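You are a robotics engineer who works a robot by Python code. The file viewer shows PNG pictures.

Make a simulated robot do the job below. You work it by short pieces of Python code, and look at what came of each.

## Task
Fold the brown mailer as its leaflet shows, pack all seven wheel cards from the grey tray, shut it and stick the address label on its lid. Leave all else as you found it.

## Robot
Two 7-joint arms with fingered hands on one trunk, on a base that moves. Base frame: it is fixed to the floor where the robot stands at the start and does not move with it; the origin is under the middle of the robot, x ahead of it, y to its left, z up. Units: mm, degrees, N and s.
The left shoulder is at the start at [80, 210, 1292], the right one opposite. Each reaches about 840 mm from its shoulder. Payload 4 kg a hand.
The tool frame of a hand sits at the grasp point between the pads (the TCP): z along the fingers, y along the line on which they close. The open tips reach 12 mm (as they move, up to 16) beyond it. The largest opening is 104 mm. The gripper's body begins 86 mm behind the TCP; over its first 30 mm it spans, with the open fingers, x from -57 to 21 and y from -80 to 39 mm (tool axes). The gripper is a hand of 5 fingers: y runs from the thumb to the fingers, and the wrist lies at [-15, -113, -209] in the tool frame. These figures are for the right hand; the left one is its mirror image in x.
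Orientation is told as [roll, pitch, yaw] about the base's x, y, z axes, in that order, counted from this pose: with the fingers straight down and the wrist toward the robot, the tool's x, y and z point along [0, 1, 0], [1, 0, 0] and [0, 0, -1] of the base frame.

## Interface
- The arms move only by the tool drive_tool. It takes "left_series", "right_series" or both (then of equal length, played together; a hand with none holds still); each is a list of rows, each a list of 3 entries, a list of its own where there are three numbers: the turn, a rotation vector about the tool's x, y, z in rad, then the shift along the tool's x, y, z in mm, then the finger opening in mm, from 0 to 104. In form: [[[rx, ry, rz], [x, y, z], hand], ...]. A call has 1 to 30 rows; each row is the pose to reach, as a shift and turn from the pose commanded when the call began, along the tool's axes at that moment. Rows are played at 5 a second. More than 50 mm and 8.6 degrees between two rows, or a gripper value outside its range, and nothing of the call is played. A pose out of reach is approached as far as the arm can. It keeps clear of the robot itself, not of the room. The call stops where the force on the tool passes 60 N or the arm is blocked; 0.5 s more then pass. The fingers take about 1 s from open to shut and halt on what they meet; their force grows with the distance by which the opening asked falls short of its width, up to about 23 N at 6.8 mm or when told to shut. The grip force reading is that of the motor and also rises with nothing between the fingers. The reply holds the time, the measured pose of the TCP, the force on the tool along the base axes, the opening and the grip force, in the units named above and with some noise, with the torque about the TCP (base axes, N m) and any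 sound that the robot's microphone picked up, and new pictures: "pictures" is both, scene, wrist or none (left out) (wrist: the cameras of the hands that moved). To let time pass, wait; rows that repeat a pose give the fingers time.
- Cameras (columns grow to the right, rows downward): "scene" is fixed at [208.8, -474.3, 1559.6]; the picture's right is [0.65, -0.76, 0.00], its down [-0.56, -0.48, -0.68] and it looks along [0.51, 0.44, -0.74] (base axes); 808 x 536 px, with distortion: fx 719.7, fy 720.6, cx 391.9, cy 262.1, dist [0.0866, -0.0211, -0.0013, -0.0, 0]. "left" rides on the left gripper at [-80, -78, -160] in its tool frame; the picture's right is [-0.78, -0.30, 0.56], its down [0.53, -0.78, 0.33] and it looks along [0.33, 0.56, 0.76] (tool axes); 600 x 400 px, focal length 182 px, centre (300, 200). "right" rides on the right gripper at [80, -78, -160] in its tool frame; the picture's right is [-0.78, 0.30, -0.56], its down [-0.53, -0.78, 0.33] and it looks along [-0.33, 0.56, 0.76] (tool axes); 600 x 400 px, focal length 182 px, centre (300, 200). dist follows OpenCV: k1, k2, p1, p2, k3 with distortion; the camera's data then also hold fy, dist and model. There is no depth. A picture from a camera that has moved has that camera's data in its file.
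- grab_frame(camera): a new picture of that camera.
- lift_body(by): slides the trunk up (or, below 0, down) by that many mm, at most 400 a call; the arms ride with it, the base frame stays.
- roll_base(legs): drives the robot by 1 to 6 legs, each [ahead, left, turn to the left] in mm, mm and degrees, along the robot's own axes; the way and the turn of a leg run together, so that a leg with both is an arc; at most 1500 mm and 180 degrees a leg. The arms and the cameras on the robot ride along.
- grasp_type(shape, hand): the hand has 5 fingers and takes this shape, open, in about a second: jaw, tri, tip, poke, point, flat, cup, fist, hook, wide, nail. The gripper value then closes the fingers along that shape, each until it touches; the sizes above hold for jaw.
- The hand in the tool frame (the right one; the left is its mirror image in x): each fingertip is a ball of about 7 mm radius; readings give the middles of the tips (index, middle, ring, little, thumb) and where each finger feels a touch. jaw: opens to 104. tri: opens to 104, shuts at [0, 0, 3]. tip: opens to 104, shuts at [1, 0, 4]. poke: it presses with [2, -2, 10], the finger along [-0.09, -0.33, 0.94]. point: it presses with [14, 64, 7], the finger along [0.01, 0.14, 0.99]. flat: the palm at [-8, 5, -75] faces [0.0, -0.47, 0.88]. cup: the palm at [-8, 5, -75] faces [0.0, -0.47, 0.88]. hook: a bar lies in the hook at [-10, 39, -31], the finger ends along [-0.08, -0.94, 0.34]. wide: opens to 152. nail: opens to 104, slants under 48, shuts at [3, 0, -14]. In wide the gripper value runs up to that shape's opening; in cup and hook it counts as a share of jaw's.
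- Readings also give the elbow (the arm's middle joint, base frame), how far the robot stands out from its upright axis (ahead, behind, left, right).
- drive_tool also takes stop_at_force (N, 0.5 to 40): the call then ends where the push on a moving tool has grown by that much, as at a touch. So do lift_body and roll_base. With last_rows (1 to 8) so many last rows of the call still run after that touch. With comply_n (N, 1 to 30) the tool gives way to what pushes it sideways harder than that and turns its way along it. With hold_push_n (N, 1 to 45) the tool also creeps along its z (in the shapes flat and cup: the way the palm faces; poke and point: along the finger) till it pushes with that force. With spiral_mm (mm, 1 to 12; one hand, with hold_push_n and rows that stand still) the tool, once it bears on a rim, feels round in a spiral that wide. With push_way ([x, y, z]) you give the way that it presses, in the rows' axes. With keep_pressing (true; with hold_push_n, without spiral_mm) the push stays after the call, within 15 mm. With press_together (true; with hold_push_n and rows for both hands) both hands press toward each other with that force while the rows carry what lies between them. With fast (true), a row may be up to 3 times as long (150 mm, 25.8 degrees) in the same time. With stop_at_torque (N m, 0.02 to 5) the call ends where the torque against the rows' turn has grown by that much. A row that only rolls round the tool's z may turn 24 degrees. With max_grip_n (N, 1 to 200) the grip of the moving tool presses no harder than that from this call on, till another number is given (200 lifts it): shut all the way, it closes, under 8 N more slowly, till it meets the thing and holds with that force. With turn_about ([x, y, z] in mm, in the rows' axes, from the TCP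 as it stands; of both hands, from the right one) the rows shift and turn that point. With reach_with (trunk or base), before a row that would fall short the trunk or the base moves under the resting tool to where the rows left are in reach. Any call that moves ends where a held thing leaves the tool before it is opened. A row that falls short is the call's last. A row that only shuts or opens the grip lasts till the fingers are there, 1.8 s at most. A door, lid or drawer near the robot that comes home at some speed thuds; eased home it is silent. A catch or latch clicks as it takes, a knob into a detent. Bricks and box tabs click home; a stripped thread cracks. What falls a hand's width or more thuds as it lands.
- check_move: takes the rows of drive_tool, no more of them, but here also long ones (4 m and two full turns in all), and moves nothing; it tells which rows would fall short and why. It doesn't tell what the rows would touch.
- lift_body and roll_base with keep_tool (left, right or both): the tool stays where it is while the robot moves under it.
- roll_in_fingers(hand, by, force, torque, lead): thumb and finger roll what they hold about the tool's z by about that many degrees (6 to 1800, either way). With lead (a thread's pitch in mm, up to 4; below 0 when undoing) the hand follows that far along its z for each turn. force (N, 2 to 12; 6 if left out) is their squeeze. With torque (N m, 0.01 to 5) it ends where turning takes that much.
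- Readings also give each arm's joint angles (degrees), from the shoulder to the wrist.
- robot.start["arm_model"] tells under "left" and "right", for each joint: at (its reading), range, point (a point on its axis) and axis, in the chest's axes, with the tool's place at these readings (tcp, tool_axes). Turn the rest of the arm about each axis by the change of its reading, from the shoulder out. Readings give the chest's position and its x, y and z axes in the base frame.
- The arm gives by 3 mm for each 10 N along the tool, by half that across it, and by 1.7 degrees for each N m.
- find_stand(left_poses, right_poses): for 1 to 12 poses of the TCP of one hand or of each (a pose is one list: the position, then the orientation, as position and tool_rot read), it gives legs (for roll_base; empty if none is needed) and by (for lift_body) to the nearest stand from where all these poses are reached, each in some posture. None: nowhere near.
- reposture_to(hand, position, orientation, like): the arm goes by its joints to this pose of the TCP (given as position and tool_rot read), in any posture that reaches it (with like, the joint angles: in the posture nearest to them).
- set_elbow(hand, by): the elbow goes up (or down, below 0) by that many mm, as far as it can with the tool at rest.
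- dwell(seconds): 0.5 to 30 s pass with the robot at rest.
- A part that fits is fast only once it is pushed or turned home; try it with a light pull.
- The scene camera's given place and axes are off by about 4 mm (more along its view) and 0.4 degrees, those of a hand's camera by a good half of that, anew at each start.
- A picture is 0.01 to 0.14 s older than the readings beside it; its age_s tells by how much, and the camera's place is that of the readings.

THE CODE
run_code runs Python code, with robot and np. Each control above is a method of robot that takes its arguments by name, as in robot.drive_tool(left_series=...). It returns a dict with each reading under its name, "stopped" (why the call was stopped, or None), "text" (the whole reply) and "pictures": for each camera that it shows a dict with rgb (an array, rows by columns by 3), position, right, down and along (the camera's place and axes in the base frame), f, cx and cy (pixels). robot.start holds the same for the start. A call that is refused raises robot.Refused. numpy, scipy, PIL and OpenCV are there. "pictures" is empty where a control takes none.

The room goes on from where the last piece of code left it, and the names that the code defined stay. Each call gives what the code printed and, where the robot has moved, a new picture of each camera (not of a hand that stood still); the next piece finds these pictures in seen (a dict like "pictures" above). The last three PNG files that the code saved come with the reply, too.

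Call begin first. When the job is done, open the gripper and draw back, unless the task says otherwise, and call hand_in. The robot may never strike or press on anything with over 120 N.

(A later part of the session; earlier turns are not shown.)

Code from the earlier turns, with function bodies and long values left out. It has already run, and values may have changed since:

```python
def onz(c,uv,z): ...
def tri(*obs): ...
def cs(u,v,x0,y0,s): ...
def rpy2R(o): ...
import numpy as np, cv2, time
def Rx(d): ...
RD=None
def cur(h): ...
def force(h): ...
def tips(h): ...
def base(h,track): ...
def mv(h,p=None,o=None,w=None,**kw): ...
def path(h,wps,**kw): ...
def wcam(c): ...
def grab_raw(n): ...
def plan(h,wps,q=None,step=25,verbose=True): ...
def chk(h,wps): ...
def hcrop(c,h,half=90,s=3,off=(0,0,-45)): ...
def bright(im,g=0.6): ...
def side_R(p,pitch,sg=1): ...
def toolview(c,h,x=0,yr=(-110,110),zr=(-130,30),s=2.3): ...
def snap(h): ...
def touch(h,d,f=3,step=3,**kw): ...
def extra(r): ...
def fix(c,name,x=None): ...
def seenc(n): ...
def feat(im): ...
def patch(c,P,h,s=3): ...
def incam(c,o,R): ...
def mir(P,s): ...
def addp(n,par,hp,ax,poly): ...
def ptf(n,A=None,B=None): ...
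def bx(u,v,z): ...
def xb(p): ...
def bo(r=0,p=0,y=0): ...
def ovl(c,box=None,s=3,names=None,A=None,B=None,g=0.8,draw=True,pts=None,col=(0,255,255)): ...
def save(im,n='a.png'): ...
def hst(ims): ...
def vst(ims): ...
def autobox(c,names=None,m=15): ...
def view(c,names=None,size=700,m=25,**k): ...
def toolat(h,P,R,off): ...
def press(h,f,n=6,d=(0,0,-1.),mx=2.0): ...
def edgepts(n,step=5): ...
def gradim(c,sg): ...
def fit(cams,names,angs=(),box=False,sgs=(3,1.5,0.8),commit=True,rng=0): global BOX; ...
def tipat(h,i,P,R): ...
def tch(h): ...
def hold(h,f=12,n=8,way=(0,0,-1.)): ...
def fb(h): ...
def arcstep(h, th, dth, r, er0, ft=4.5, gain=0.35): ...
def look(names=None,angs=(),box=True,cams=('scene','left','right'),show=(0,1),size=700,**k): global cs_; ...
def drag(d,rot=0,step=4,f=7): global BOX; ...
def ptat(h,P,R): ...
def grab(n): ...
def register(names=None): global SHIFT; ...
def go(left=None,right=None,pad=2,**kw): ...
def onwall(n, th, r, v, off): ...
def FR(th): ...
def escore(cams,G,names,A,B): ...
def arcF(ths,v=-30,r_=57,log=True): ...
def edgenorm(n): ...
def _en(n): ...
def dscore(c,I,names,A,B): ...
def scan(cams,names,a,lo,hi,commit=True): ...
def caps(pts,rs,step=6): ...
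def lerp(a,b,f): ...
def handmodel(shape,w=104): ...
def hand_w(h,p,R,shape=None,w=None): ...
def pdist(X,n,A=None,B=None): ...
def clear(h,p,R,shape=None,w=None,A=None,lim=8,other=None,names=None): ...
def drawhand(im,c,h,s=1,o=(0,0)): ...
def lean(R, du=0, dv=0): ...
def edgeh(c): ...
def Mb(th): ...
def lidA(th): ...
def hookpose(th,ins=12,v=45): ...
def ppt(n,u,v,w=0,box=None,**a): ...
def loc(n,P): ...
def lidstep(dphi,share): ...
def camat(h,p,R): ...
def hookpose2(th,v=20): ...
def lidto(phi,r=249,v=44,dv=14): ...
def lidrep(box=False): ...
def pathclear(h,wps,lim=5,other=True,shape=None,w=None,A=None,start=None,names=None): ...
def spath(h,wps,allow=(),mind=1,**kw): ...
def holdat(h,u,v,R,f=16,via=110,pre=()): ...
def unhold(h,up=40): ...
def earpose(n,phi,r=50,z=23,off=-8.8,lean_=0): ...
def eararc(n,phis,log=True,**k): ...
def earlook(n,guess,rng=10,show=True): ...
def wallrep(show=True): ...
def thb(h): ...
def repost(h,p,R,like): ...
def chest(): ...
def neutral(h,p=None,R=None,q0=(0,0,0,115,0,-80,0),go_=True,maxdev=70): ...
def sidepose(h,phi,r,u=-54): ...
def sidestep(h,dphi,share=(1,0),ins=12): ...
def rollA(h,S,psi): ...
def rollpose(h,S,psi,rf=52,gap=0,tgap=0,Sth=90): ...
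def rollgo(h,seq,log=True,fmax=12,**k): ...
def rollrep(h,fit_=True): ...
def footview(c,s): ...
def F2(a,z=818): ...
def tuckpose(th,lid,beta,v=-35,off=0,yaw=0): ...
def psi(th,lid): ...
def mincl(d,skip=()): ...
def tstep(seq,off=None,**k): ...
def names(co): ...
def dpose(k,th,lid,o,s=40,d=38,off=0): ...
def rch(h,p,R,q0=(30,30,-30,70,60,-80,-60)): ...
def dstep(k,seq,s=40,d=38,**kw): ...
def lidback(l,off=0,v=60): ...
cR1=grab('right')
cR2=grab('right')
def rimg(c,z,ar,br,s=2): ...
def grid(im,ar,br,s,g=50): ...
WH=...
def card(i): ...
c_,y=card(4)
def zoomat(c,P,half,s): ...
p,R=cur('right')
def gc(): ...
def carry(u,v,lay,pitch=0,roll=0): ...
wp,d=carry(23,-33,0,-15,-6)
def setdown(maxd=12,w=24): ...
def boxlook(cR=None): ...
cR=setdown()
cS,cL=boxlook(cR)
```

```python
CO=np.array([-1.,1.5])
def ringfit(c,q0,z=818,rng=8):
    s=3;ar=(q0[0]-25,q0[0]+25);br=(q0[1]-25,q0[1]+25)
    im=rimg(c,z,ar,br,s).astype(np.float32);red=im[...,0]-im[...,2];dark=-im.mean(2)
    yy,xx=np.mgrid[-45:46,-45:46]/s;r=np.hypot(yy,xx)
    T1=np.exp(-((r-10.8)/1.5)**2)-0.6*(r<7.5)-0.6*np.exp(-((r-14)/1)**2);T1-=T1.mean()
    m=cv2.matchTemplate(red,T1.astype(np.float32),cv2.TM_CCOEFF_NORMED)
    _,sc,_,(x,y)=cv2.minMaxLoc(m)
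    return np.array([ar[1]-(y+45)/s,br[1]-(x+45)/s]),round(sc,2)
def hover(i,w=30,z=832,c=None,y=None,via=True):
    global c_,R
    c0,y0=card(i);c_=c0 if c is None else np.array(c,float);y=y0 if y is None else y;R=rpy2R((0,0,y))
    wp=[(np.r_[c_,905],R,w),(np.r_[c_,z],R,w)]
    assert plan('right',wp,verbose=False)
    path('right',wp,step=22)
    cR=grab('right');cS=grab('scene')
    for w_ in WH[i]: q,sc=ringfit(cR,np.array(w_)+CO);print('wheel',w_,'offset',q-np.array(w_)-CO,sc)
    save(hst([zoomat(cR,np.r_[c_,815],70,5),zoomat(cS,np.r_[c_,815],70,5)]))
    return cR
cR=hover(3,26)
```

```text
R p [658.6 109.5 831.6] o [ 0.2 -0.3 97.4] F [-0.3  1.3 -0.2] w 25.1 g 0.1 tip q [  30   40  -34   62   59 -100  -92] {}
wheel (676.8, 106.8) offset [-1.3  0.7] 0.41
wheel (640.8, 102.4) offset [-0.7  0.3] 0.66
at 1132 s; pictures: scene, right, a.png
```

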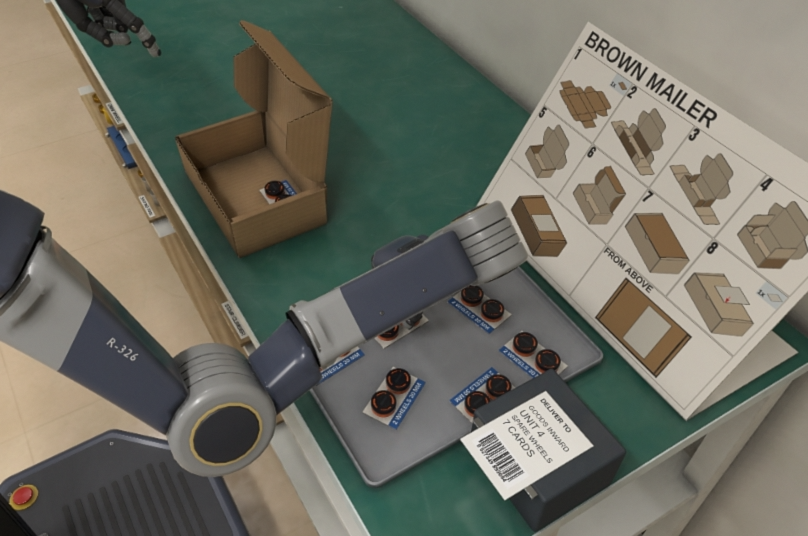

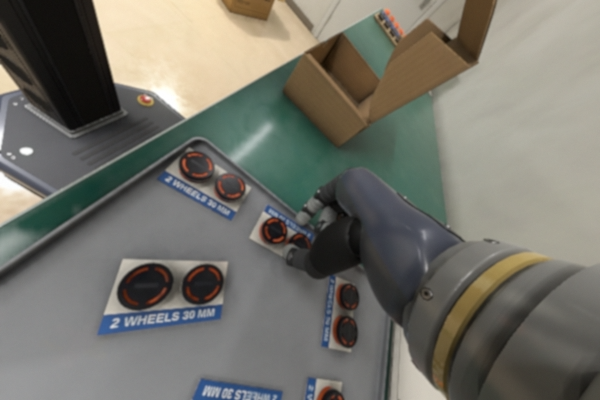

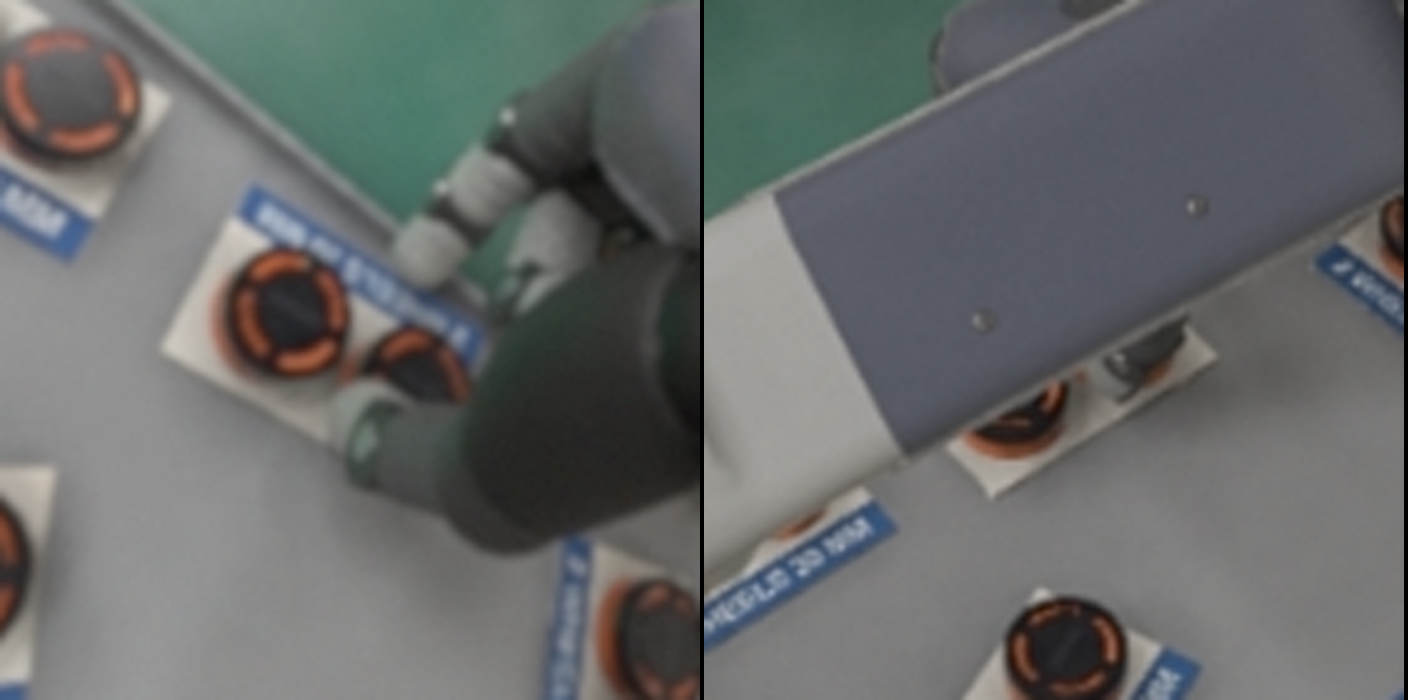

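```python
def pick(c,z=818.5,lift=850):
    p,R=base('right',True)
    t=tips('right');m=(t[0]+t[4])/2
    p=p+np.r_[np.array(c)-m[:2],0]
    mv('right',p,R,track=True,quiet=True,pad=1)
    r=mv('right',np.r_[p[:2],z],R,step=3,track=True,stop_at_force=4,quiet=True)
    print('at',cur('right')[0],force('right'),tips('right')[[0,4]].round(1).tolist())
    if cur('right')[0][2]>z+3: print('too high');return False
    r=mv('right',None,None,0,track=True,max_grip_n=8,pad=6,quiet=True)
    if r['stopped']: mv('right',None,None,0,pad=4,quiet=True)
    p,R=cur('right')
    r=mv('right',np.r_[p[:2],lift],R,step=6)
    return (not r['stopped']) and RD['right_gripper_width']>3 and RD['right_finger_force']>5
ok=pick((656.8,106.6));print(ok)
cR=grab('right');cS=grab('scene')
save(hst([zoomat(cR,np.r_[c_,845],70,5),zoomat(cS,np.r_[c_,845],70,5)]))
```

```text
at [655.5 107.3 817.3] [0.3 1.  3.4] [[651.9, 126.7, 813.1], [657.8, 86.5, 813.9]]
R p [657.  106.  848.6] o [ 0.3 -0.4 97.3] F [-0.1 -1.3  0.1] w 5.5 g 8.0 tip q [  31   40  -33   64   59 -102  -90] {'touch': [[1.5, 3.3, 5.0], None, None, None, [0.4, -11.5, 3.7]]}
True
at 1139 s; pictures: scene, right, a.png
```

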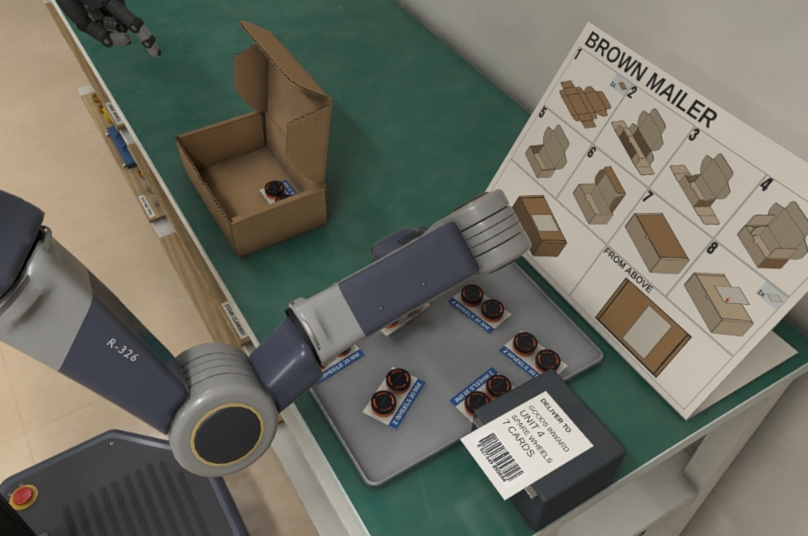

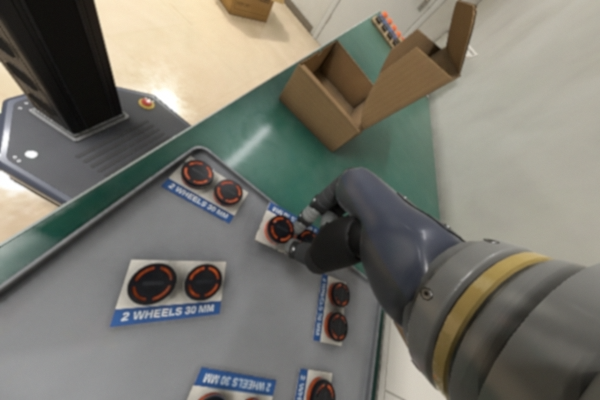

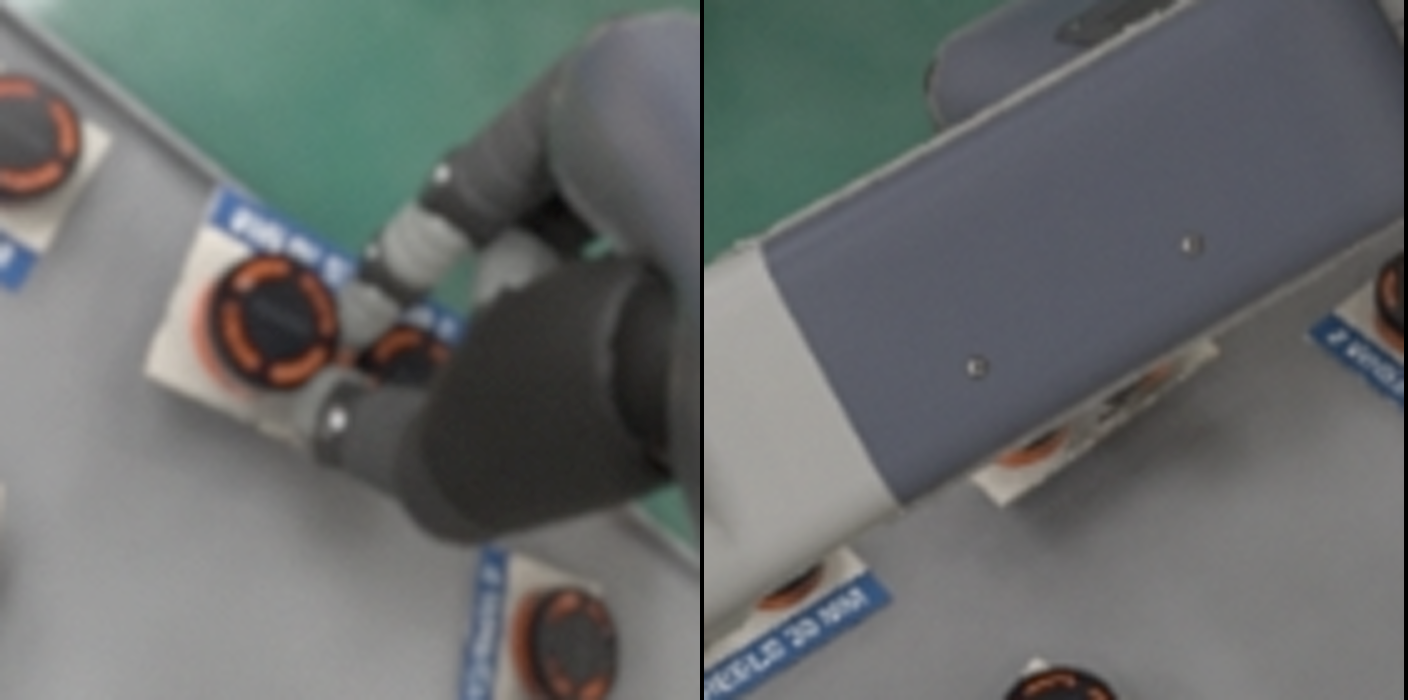

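```python
mv('left',np.array([490,720,990.]),quiet=True)
wp,d=carry(24,46,0,-15,0)
assert mincl(d)>1 and plan('right',wp,verbose=False)
r=path('right',wp,step=22,ang=5)
assert not r['stopped']
cR=setdown()
cS,cL=boxlook(cR)
```

```text
clear {} end {'thumb-base': 1, 'thumb-table': 4}
R p [626.9 481.5 829. ] o [ -0.4 -15.   -0.5] F [ 0.2  0.3 -0.7] w 6.2 g 8.0 tip q [-31  39 -52  63 -22 -79  82] {'touch': [[2.4, 4.3, 3.5], None, None, None, [0.6, -10.0, 3.6]]}
  >> stopped in row 6 (right hand): the force on the tool changed by as much as was asked; the commanded pose now l
down at [28.1 46.1 21.5] [-1.1  0.5  0.4] 6.1
out {}
at 1159 s; pictures: scene, right, left, a.png
```

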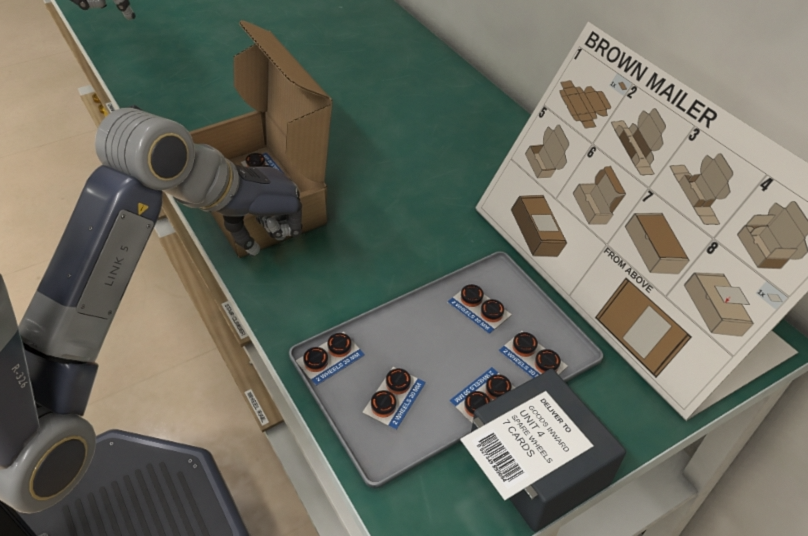

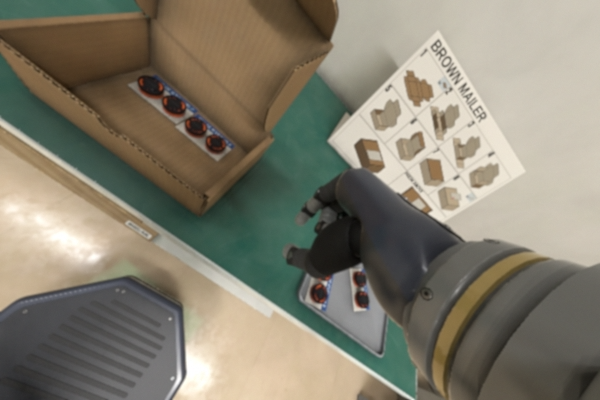

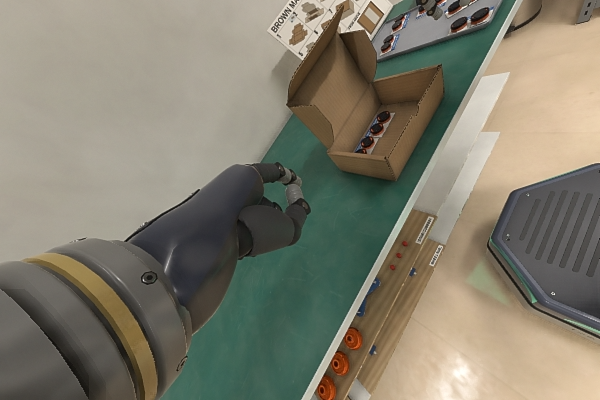

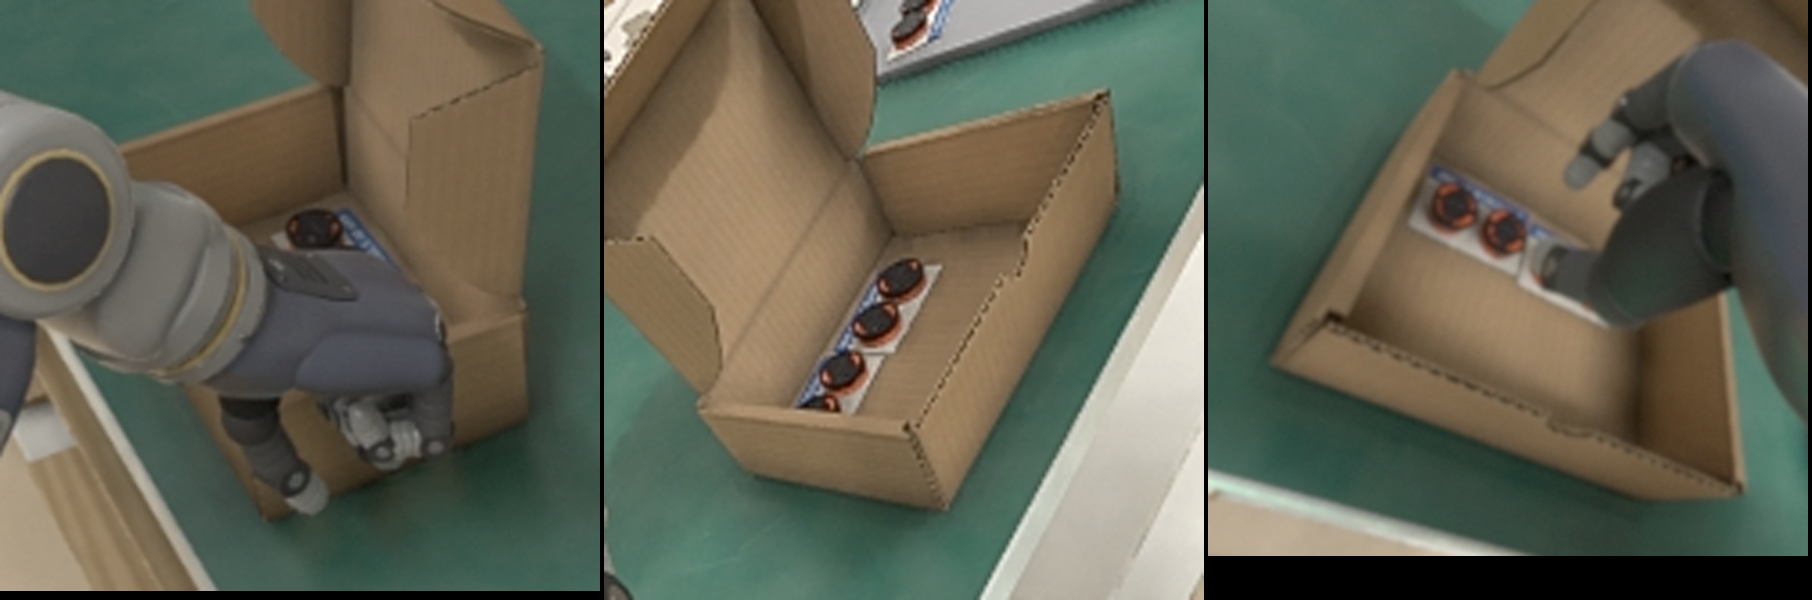

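```python
def inbox(c,L,z=16.5):
    for u,v in L:
        q,sc=ringfit(c,bx(u,v,0)[:2],800+z);print((u,v),'->',xb(np.r_[q,0])[:2],sc)
inbox(cR,[(24,64),(24,28)])
inbox(cL,[(24,28),(24,-15),(24,-51)])
def autopick(i,w=30,**k):
    cR=hover(i,w,**k)
    res=[ringfit(cR,np.array(w_)+CO) for w_ in WH[i]];j=int(np.argmax([r[1] for r in res]))
    off=res[j][0]-np.array(WH[i][j])-CO
    assert np.linalg.norm(off)<5 and res[j][1]>0.4,(off,res)
    ok=pick(card(i)[0]+off)
    cR=grab('right');cS=grab('scene')
    save(hst([zoomat(cR,np.r_[c_,845],70,5),zoomat(cS,np.r_[c_,845],70,5)]))
    return ok
print(autopick(6))
```

```text
(24, 64) -> [28.3 65.7] 0.49
(24, 28) -> [29.6 30.1] 0.45
(24, 28) -> [34.  26.4] 0.25
(24, -15) -> [21.6 -7. ] 0.24
(24, -51) -> [ 33.  -51.6] 0.25
R p [773.6  78.5 831.5] o [ 0.3  0.1 12.3] F [-0.1  0.2  0.2] w 30.4 g 0.1 tip q [ 26  33 -29  71  23 -64 -11] {}
wheel (768.4, 92.8) offset [-1.   0.3] 0.71
wheel (776, 57.2) offset [0.3 1.3] 0.41
at [768.9  77.4 817.7] [ 1.1 -0.5  4. ] [[791.0, 82.0, 813.8], [746.8, 72.8, 815.2]]
R p [770.6  78.3 850. ] o [ 0.2 -0.1 12.4] F [-0.2 -0.1 -0.3] w 9.7 g 8.2 tip q [ 26  34 -28  74  22 -67 -10] {'touch': [[0.9, 11.1, 3.7], None, None, None, [0.3, -4.1, 3.1]]}
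True
at 1170 s; pictures: scene, right, a.png
```

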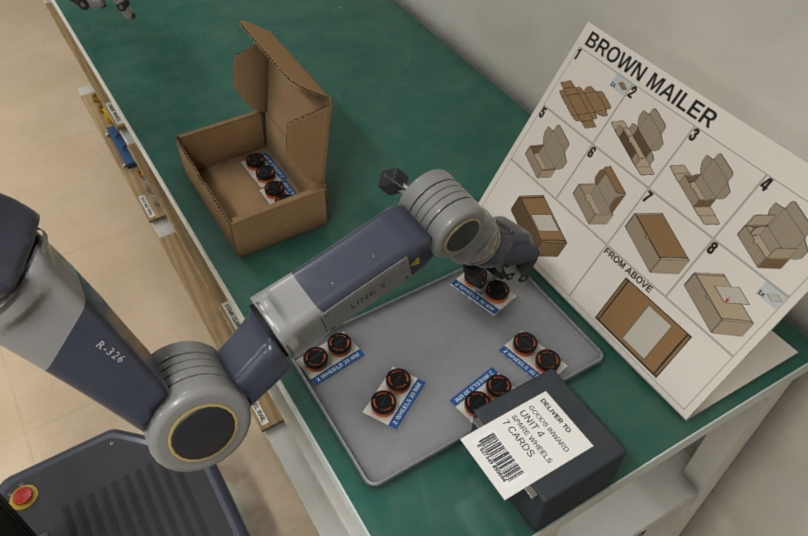

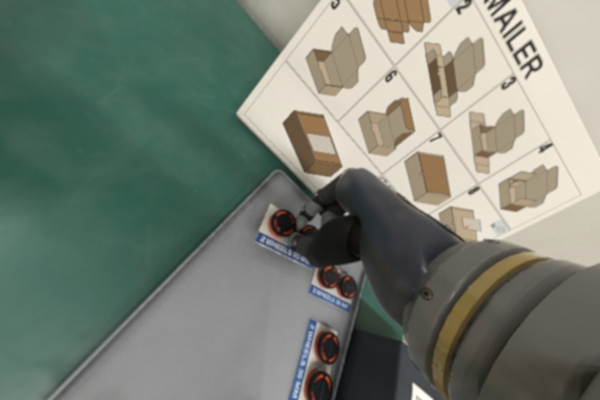

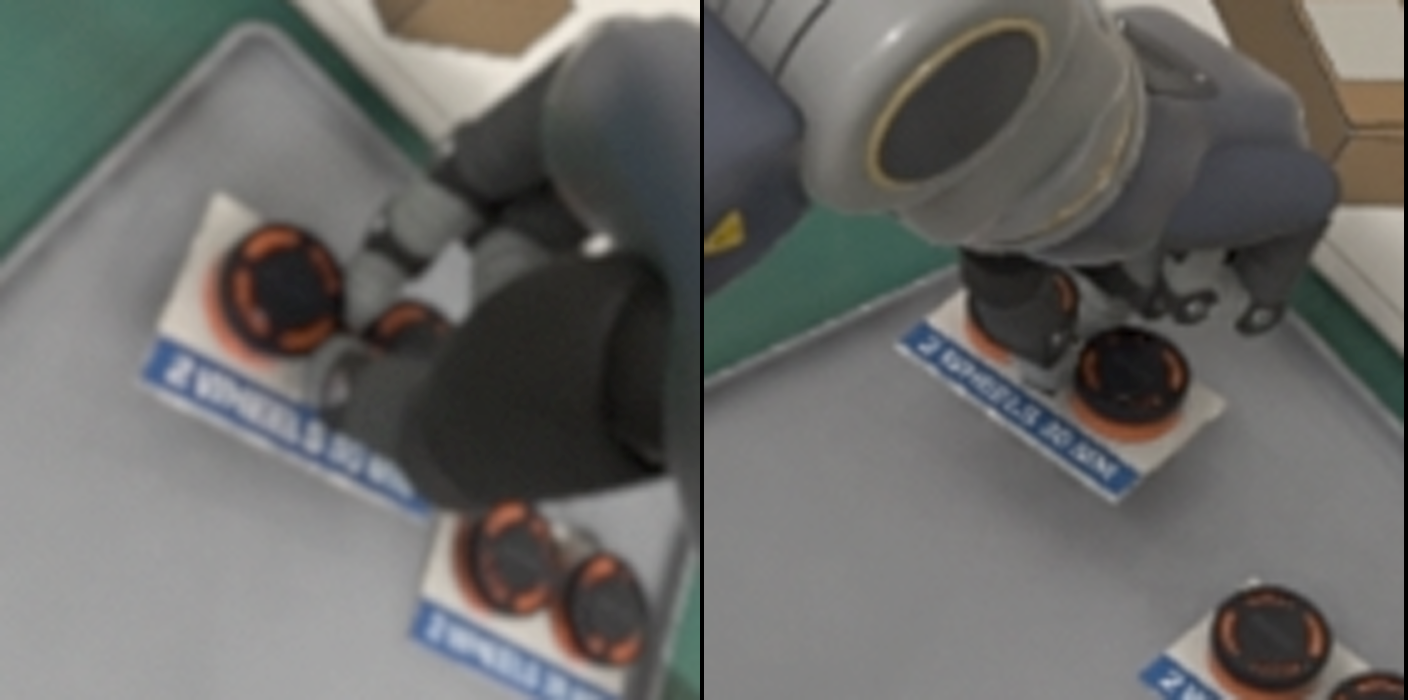

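```python
wp,d=carry(-13,-33,0,0,0)
assert mincl(d)>1 and plan('right',wp,verbose=False)
r=path('right',wp,step=22,ang=5)
assert not r['stopped']
cR=setdown(16)
cS,cL=boxlook(cR)
inbox(cR,[(-13,-15),(-13,-51),(29,-15),(29,66)])
```

```text
clear {} end {'index-base': 5, 'thumb-base': 5}
R p [581.1 401.2 828.8] o [-0.2  0.3 -0.4] F [-0.5 -0.4 -0.7] w 12.0 g 7.9 tip q [-17  27 -50  84 -13 -87  66] {'touch': [[0.6, 9.7, 3.1], None, None, None, [-0.3, -4.5, 2.7]]}
  >> stopped in row 8 (right hand): the force on the tool changed by as much as was asked; the commanded pose now l
down at [-17.4 -35.1  16. ] [-0.6 -0.2  0.1] 11.8
out {}
(-13, -15) -> [-17.  -15.4] 0.7
(-13, -51) -> [-16.3 -51. ] 0.67
(29, -15) -> [ 27.3 -11.4] 0.57
(29, 66) -> [28.  64.7] 0.6
at 1186 s; pictures: scene, right, a.png
```

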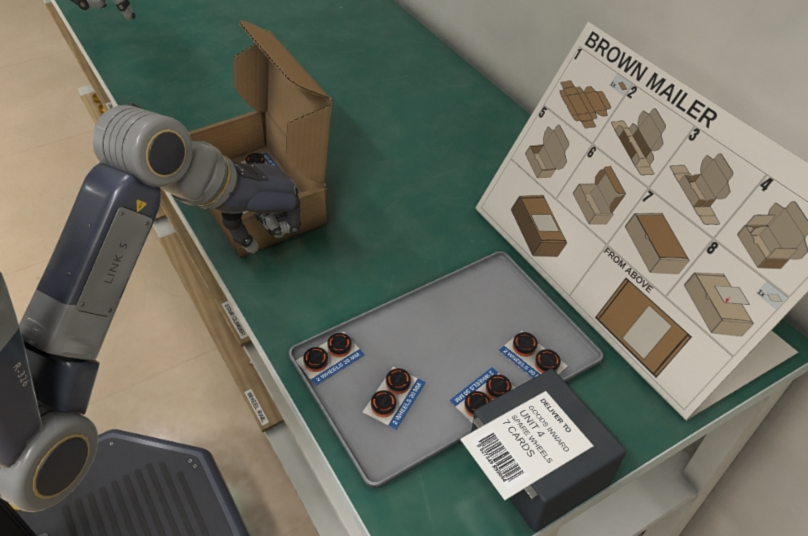

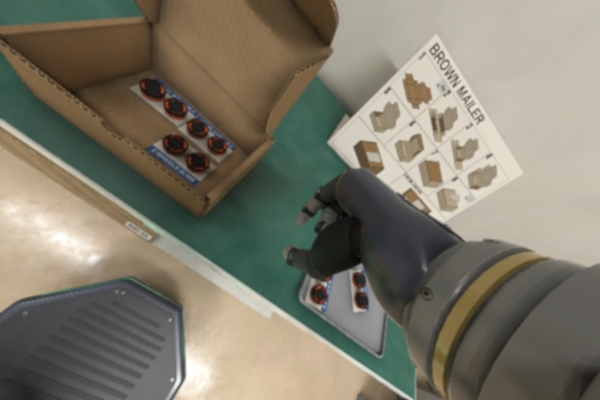

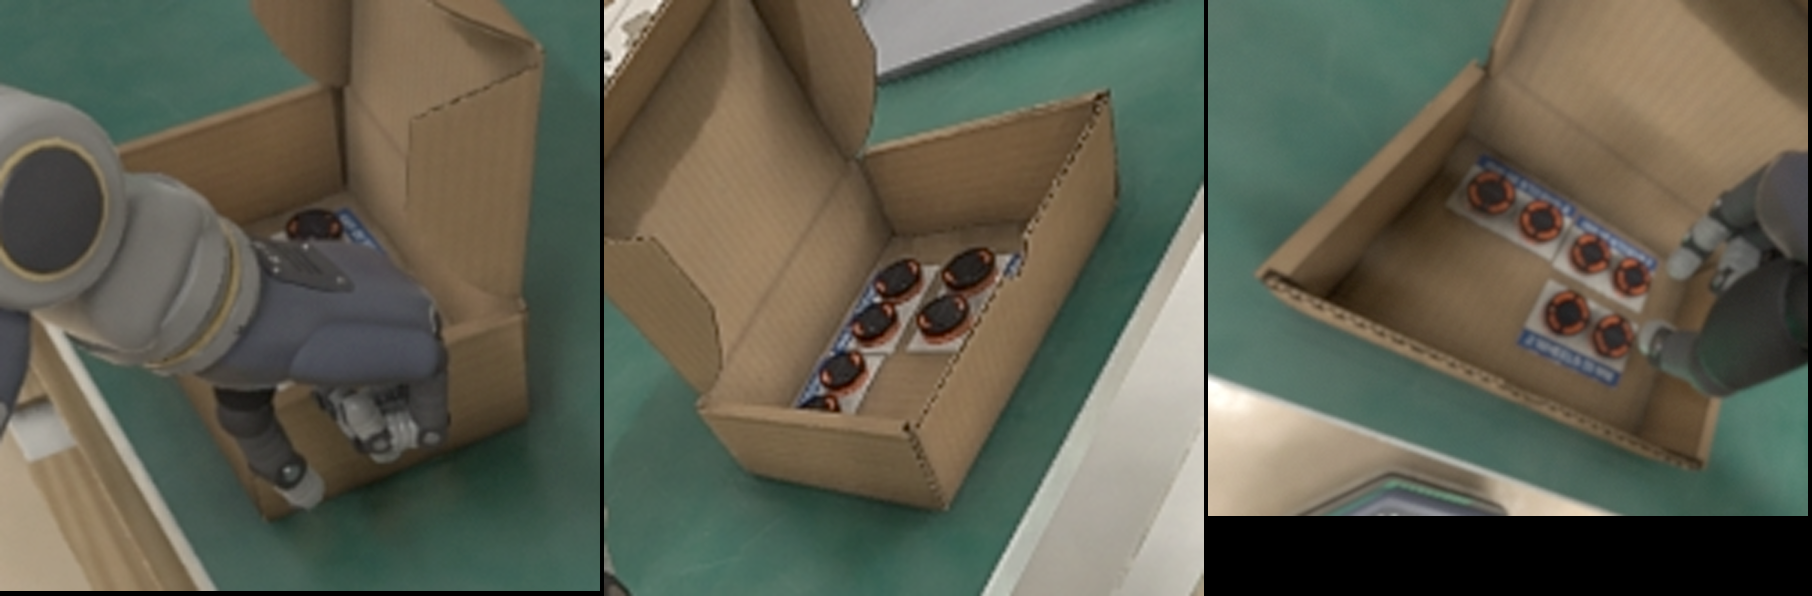

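```python
cS=grab('scene')
save(ovl(cS,(440,350,650,536),5,draw=False),'a.png')
save(hst([ovl(cR1,(240,260,400,400),5.5,draw=False),ovl(cR2,(300,290,460,400),5.5,draw=False)]),'b.png')
```

```text
at 1186 s; pictures: a.png, b.png
```

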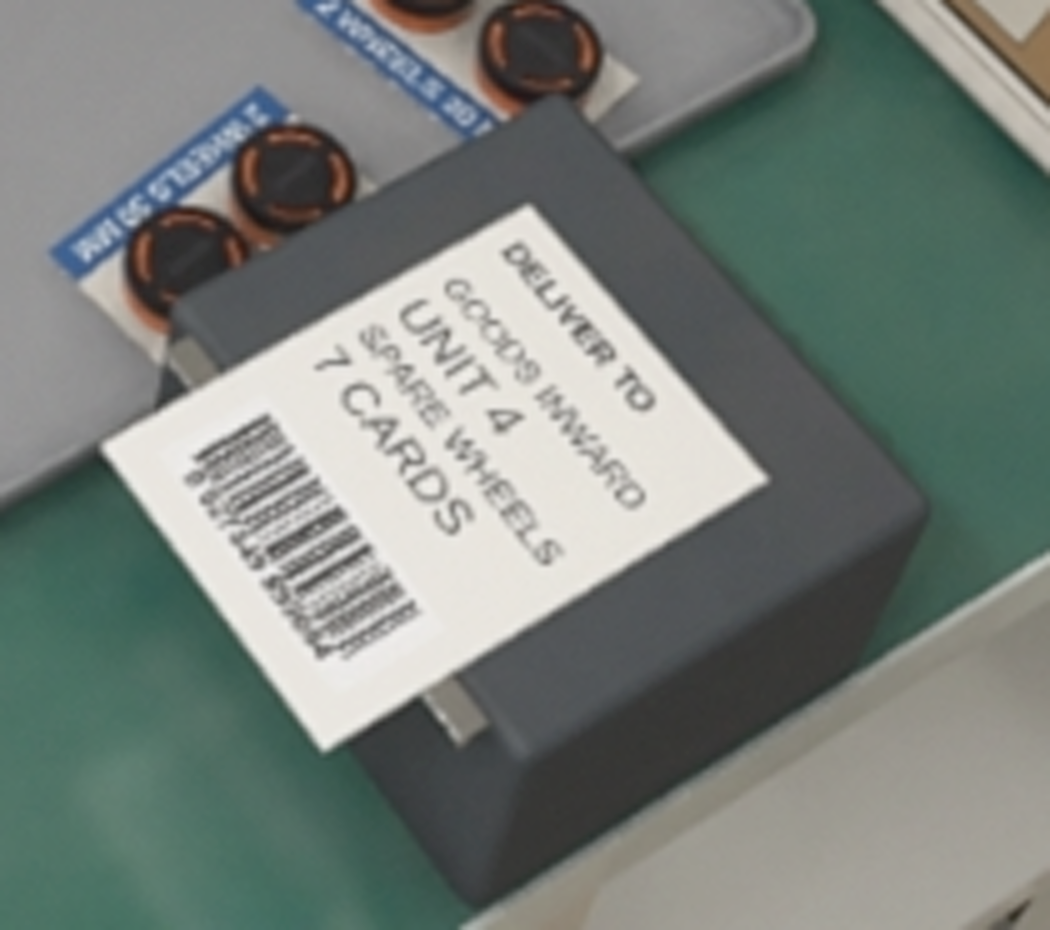

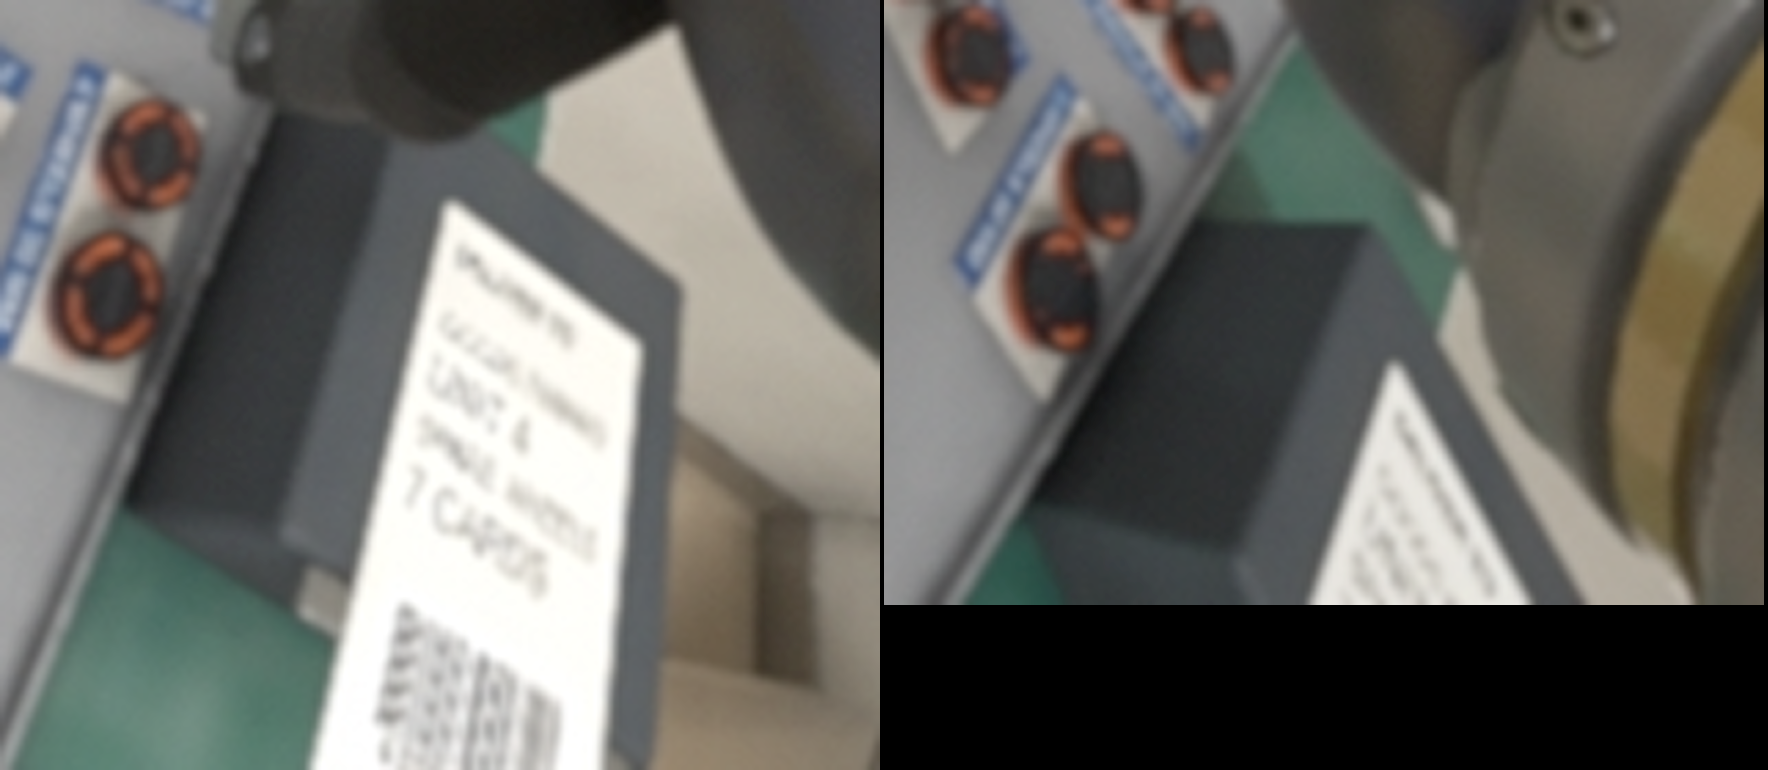

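```python
S=lambda u,v:(cS,cs(u,v,440,350,5));A1=lambda u,v:(cR1,cs(u,v,240,260,5.5));A2=lambda u,v:(cR2,cs(u-884,v,300,290,5.5))
print('label BL',tri(S(528,203),A1(449,201),A2(1394,362)))
print('label BR',tri(S(770,480),A1(642,348)))
print('disp BL',tri(S(560,92),A2(1368,226)))
print('disp FL',tri(S(170,303),A1(283,538),A2(1238,552)))
print('disp BR',tri(S(930,510),A1(682,290)))
print('bar FL',tri(S(165,345),A1(298,610)))
for z in (868,872,876):
    print(z,[onz(cS,S(*q)[1],z)[:2] for q in [(528,203),(770,480),(323,751),(100,446),(170,303),(527,755),(460,742)]])
```

```text
label BL (array([ 722.7, -100.6,  872.5]), [0.6, 1.5, 1.2])
label BR (array([ 722.3, -178.4,  872.3]), [0.9, 0.9])
disp BL (array([749.1, -80.9, 869.7]), [1.0, 1.0])
disp FL (array([641. , -79.3, 871.1]), [0.7, 1.4, 1.3])
disp BR (array([ 748.5, -199. ,  867.9]), [1.0, 1.0])
bar FL (array([632.5, -87.6, 871. ]), [1.6, 1.6])
868 [array([725.8, -98.8]), array([ 725.7, -177. ]), array([ 609.2, -176.2]), array([609.4, -99. ]), array([642.4, -78.6]), array([ 643.5, -197.4]), array([ 633.8, -188.6])]
872 [array([ 723.7, -100.4]), array([ 723.5, -178.2]), array([ 607.7, -177.4]), array([ 607.9, -100.6]), array([640.7, -80.4]), array([ 641.8, -198.5]), array([ 632.1, -189.8])]
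876 [array([ 721.5, -102.1]), array([ 721.4, -179.4]), array([ 606.2, -178.6]), array([ 606.4, -102.3]), array([639. , -82.2]), array([ 640.1, -199.6]), array([ 630.5, -190.9])]
at 1186 s; pictures: none, as the robot has not moved
```

```python
OBS={'disp':((639,-200,800),(751,-77,872)),'bar':((631,-191,866),(641,-86,872)),'label':((606,-179,871),(724,-99,873))}
def oclear(h,p,R,shape=None,w=None,lim=10):
    o={}
    for k,S_ in hand_w(h,p,R,shape,w).items():
        for n,(lo,hi) in OBS.items():
            d=(np.linalg.norm(np.maximum(np.maximum(np.array(lo)-S_[:,:3],S_[:,:3]-np.array(hi)),0),axis=1)-S_[:,3]).min()
            if d<lim: o[k+'-'+n]=int(round(d))
    return o
c7,y7=card(7);print(oclear('right',np.r_[c7,818.5],rpy2R((0,0,y7)),'tip',30))
c5,y5=card(5)
for y in (y5,y5-180):
  for ln in (0,6,10):
    R=Rx(-ln)@rpy2R((0,0,y));print(y,ln,oclear('right',np.r_[c5,818.5],R,'tip',20),rch('right',np.r_[c5,818.5],R))
```

```text
{}
100.81387751362499 0 {'thumb-disp': -7} (array([  34,   61,  -36,   21,   63,  -98, -123]), 0.2)
100.81387751362499 6 {'thumb-disp': -2} (array([  34,   58,  -38,   29,   59,  -98, -117]), 0.2)
100.81387751362499 10 {'thumb-disp': 2} (array([  35,   57,  -40,   34,   57,  -97, -113]), 0.1)
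-79.18612248637501 0 {'index-disp': -8, 'middle-disp': -8, 'ring-disp': -7, 'little-disp': 0} (array([ 18,  29, -22,  71, -26, -92,  79]), 0.0)
-79.18612248637501 6 {'index-disp': -8, 'middle-disp': -8, 'ring-disp': -2, 'little-disp': 6} (array([ 16,  29, -24,  70, -32, -93,  82]), 0.1)
-79.18612248637501 10 {'index-disp': -5, 'middle-disp': -5, 'ring-disp': 1, 'little-disp': 9} (array([ 15,  29, -25,  68, -35, -93,  84]), 0.2)
at 1186 s; pictures: none, as the robot has not moved
```

```python
mv('right',np.array([680,100,930.]),rpy2R((0,0,12)),30,quiet=True)
ok=autopick(7);print(ok)
assert ok
wp,d=carry(-12,46,0,0,0)
wp.insert(1,(np.array([720,80,912.]),wp[0][1]))
assert mincl(d)>1 and plan('right',wp,verbose=False)
r=path('right',wp,step=22,ang=5)
assert not r['stopped']
cR=setdown(16)
cS,cL=boxlook(cR)
inbox(cR,[(-15,64),(-15,28),(29,66)])
```

```text
R p [781.7 -23.4 831. ] o [ 0.1  0.1 12.2] F [ 0.2 -0.3 -0.4] w 30.8 g 0.0 tip q [ 32  39 -22  61  30 -64 -27] {}
wheel (778.8, -8) offset [-1.3  1.3] 0.72
wheel (786.4, -43.2) offset [-1.  2.] 0.52
at [780.1 -21.7 817.8] [0.2 0.6 1.3] [[801.8, -17.1, 814.0], [757.6, -27.2, 814.9]]
R p [780.6 -21.9 851.2] o [ 0.1  0.1 12.2] F [-0.6 -0.4 -0.1] w 15.3 g 3.5 tip q [ 33  40 -24  64  30 -67 -25] {'touch': [[1.5, 12.2, 4.4], None, None, None, [1.1, -2.8, 1.8]]}
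False
Traceback (most recent call last):
  File "code153", line 3, in <module>
    assert ok
           ^^
AssertionError
at 1198 s; pictures: scene, right, a.png
```

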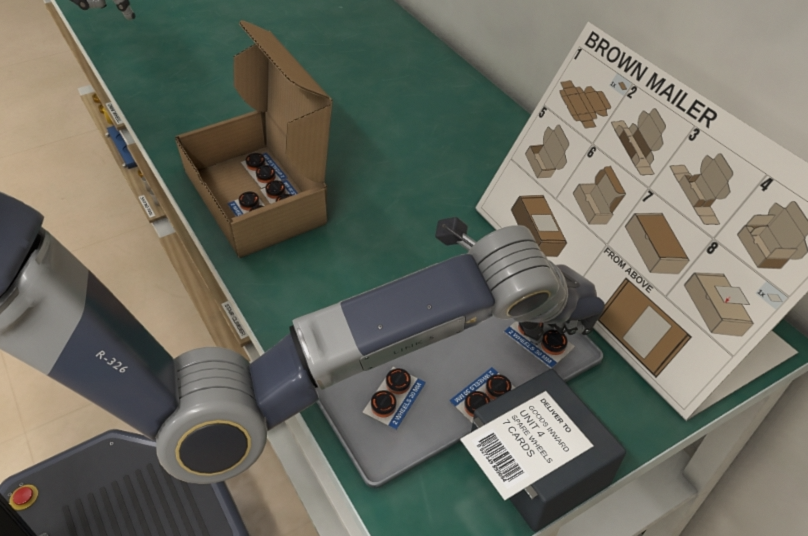

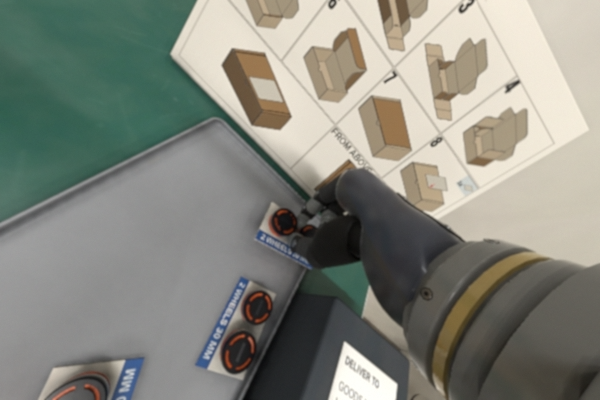

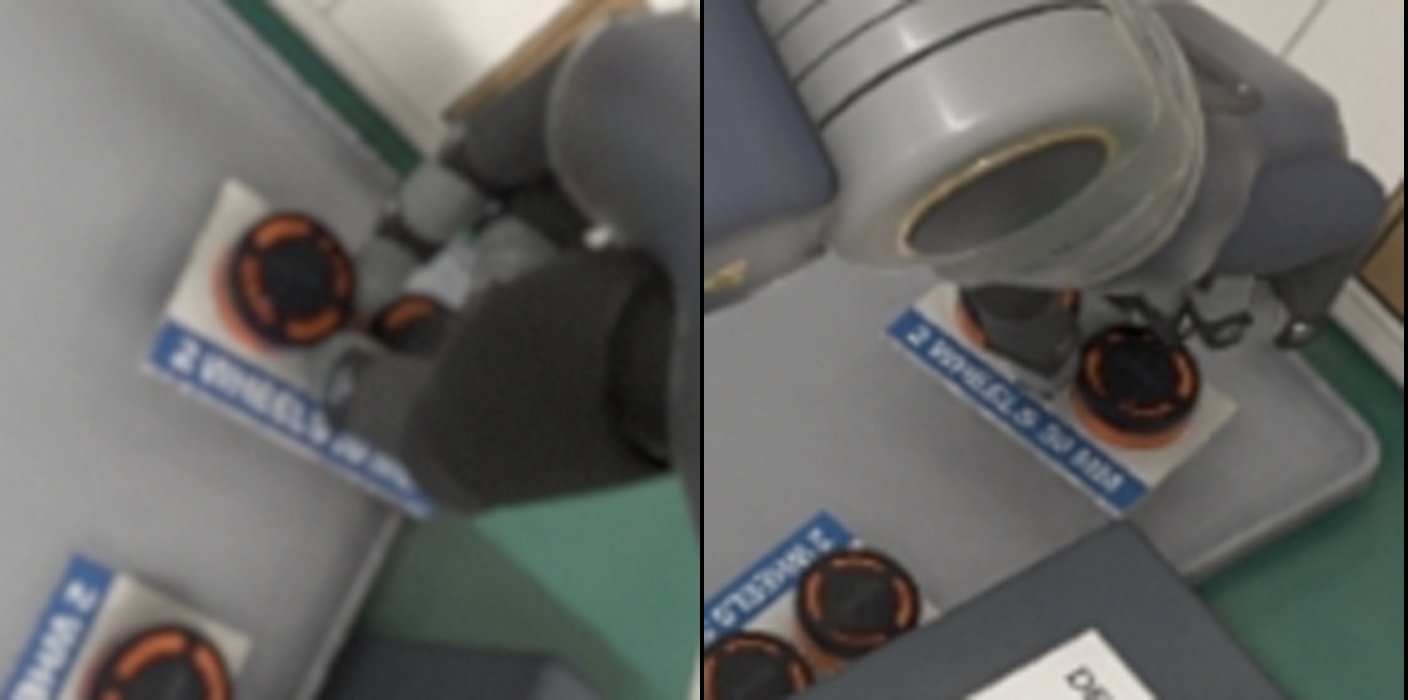

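```python
for k in range(3):
    mv('right',None,None,0,track=True,pad=4,max_grip_n=8)
    if RD['right_finger_force']>6.5: break
cR=grab('right');cS=grab('scene')
save(hst([zoomat(cR,np.r_[c_,845],70,5),zoomat(cS,np.r_[c_,845],70,5)]))
```

```text
R p [780.6 -21.8 850.9] o [ 0.1  0.1 12.2] F [ 0.8  0.5 -0.6] w 15.3 g 3.5 tip q [ 33  40 -24  64  30 -66 -25] {'touch': [[1.3, 13.8, 4.7], None, None, None, [0.5, -2.3, 1.5]]}
R p [780.6 -21.8 850.9] o [ 0.1  0.1 12.2] F [-0.8  0.2  0.9] w 15.3 g 3.7 tip q [ 33  40 -24  64  30 -66 -25] {'touch': [[0.6, 12.9, 3.4], None, None, None, [0.4, -2.4, 1.5]]}
R p [780.6 -21.9 850.9] o [ 0.1  0.1 12.2] F [ 0.3 -0.6  0.2] w 15.3 g 3.6 tip q [ 33  40 -24  64  30 -66 -25] {'touch': [[1.2, 13.2, 3.4], None, None, None, [0.7, -3.0, 1.7]]}
at 1201 s; pictures: scene, a.png
```

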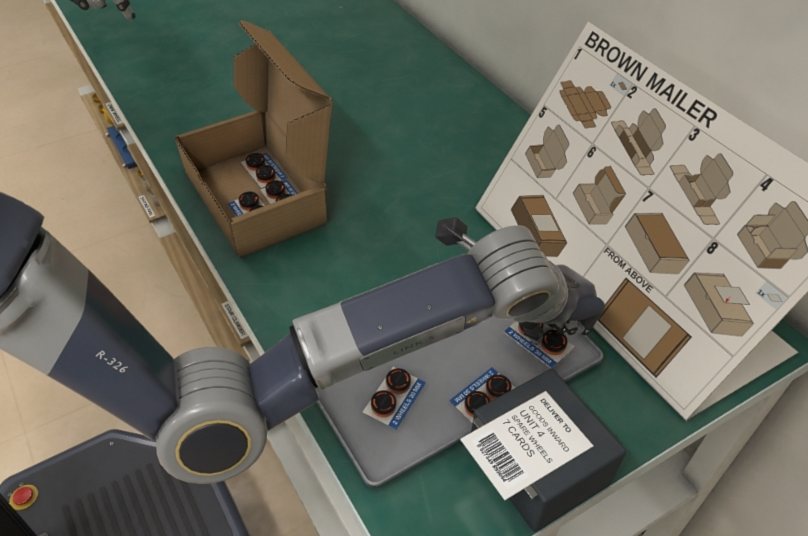

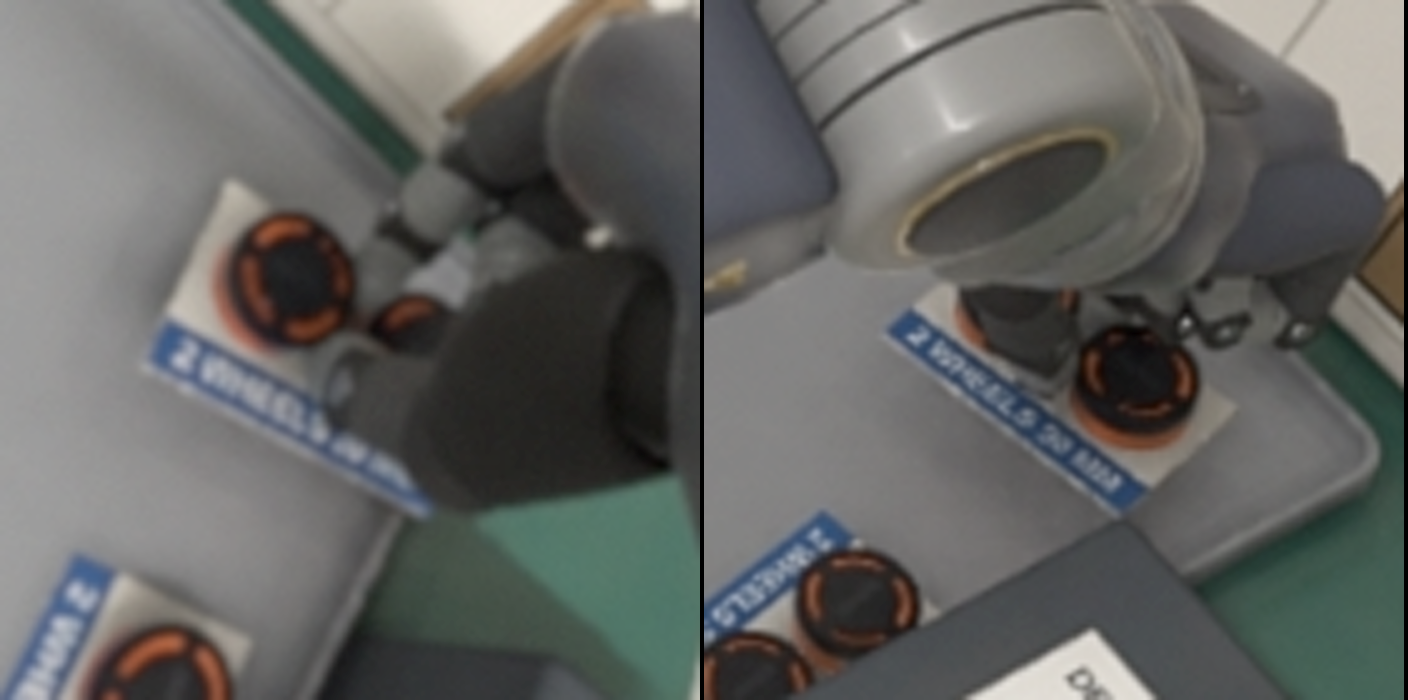

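```python
wp,d=carry(-12,46,0,0,0)
wp[0]=(np.r_[wp[0][0][:2]+[0,25],885],wp[0][1])
wp.insert(1,(np.array([680,130,895.]),wp[0][1]))
assert mincl(d)>1 and plan('right',wp,verbose=False)
r=path('right',wp,step=18,ang=4)
assert not r['stopped']
cR=setdown(16)
cS,cL=boxlook(cR)
inbox(cR,[(-15,64),(-15,28),(29,66)])
```

```text
clear {} end {'index-base': 5, 'thumb-base': 5}
R p [581.8 480.6 827.1] o [-0.1  0.1 -0.3] F [ 0.7 -0.8  0.1] w 15.5 g 4.0 tip q [-33  39 -45  67  -9 -86  74] {'touch': [[1.6, 12.4, 3.8], None, None, None, [1.3, -2.9, 2.2]]}
  >> stopped in row 8 (right hand): the force on the tool changed by as much as was asked; the commanded pose now l
down at [-17.5  43.7  16.2] [-0.4  0.2  0.5] 13.3
out {}
(-15, 64) -> [-12.7  64.7] 0.69
(-15, 28) -> [-12.3  29. ] 0.66
(29, 66) -> [28.  66.3] 0.59
at 1221 s; pictures: scene, right, a.png
```

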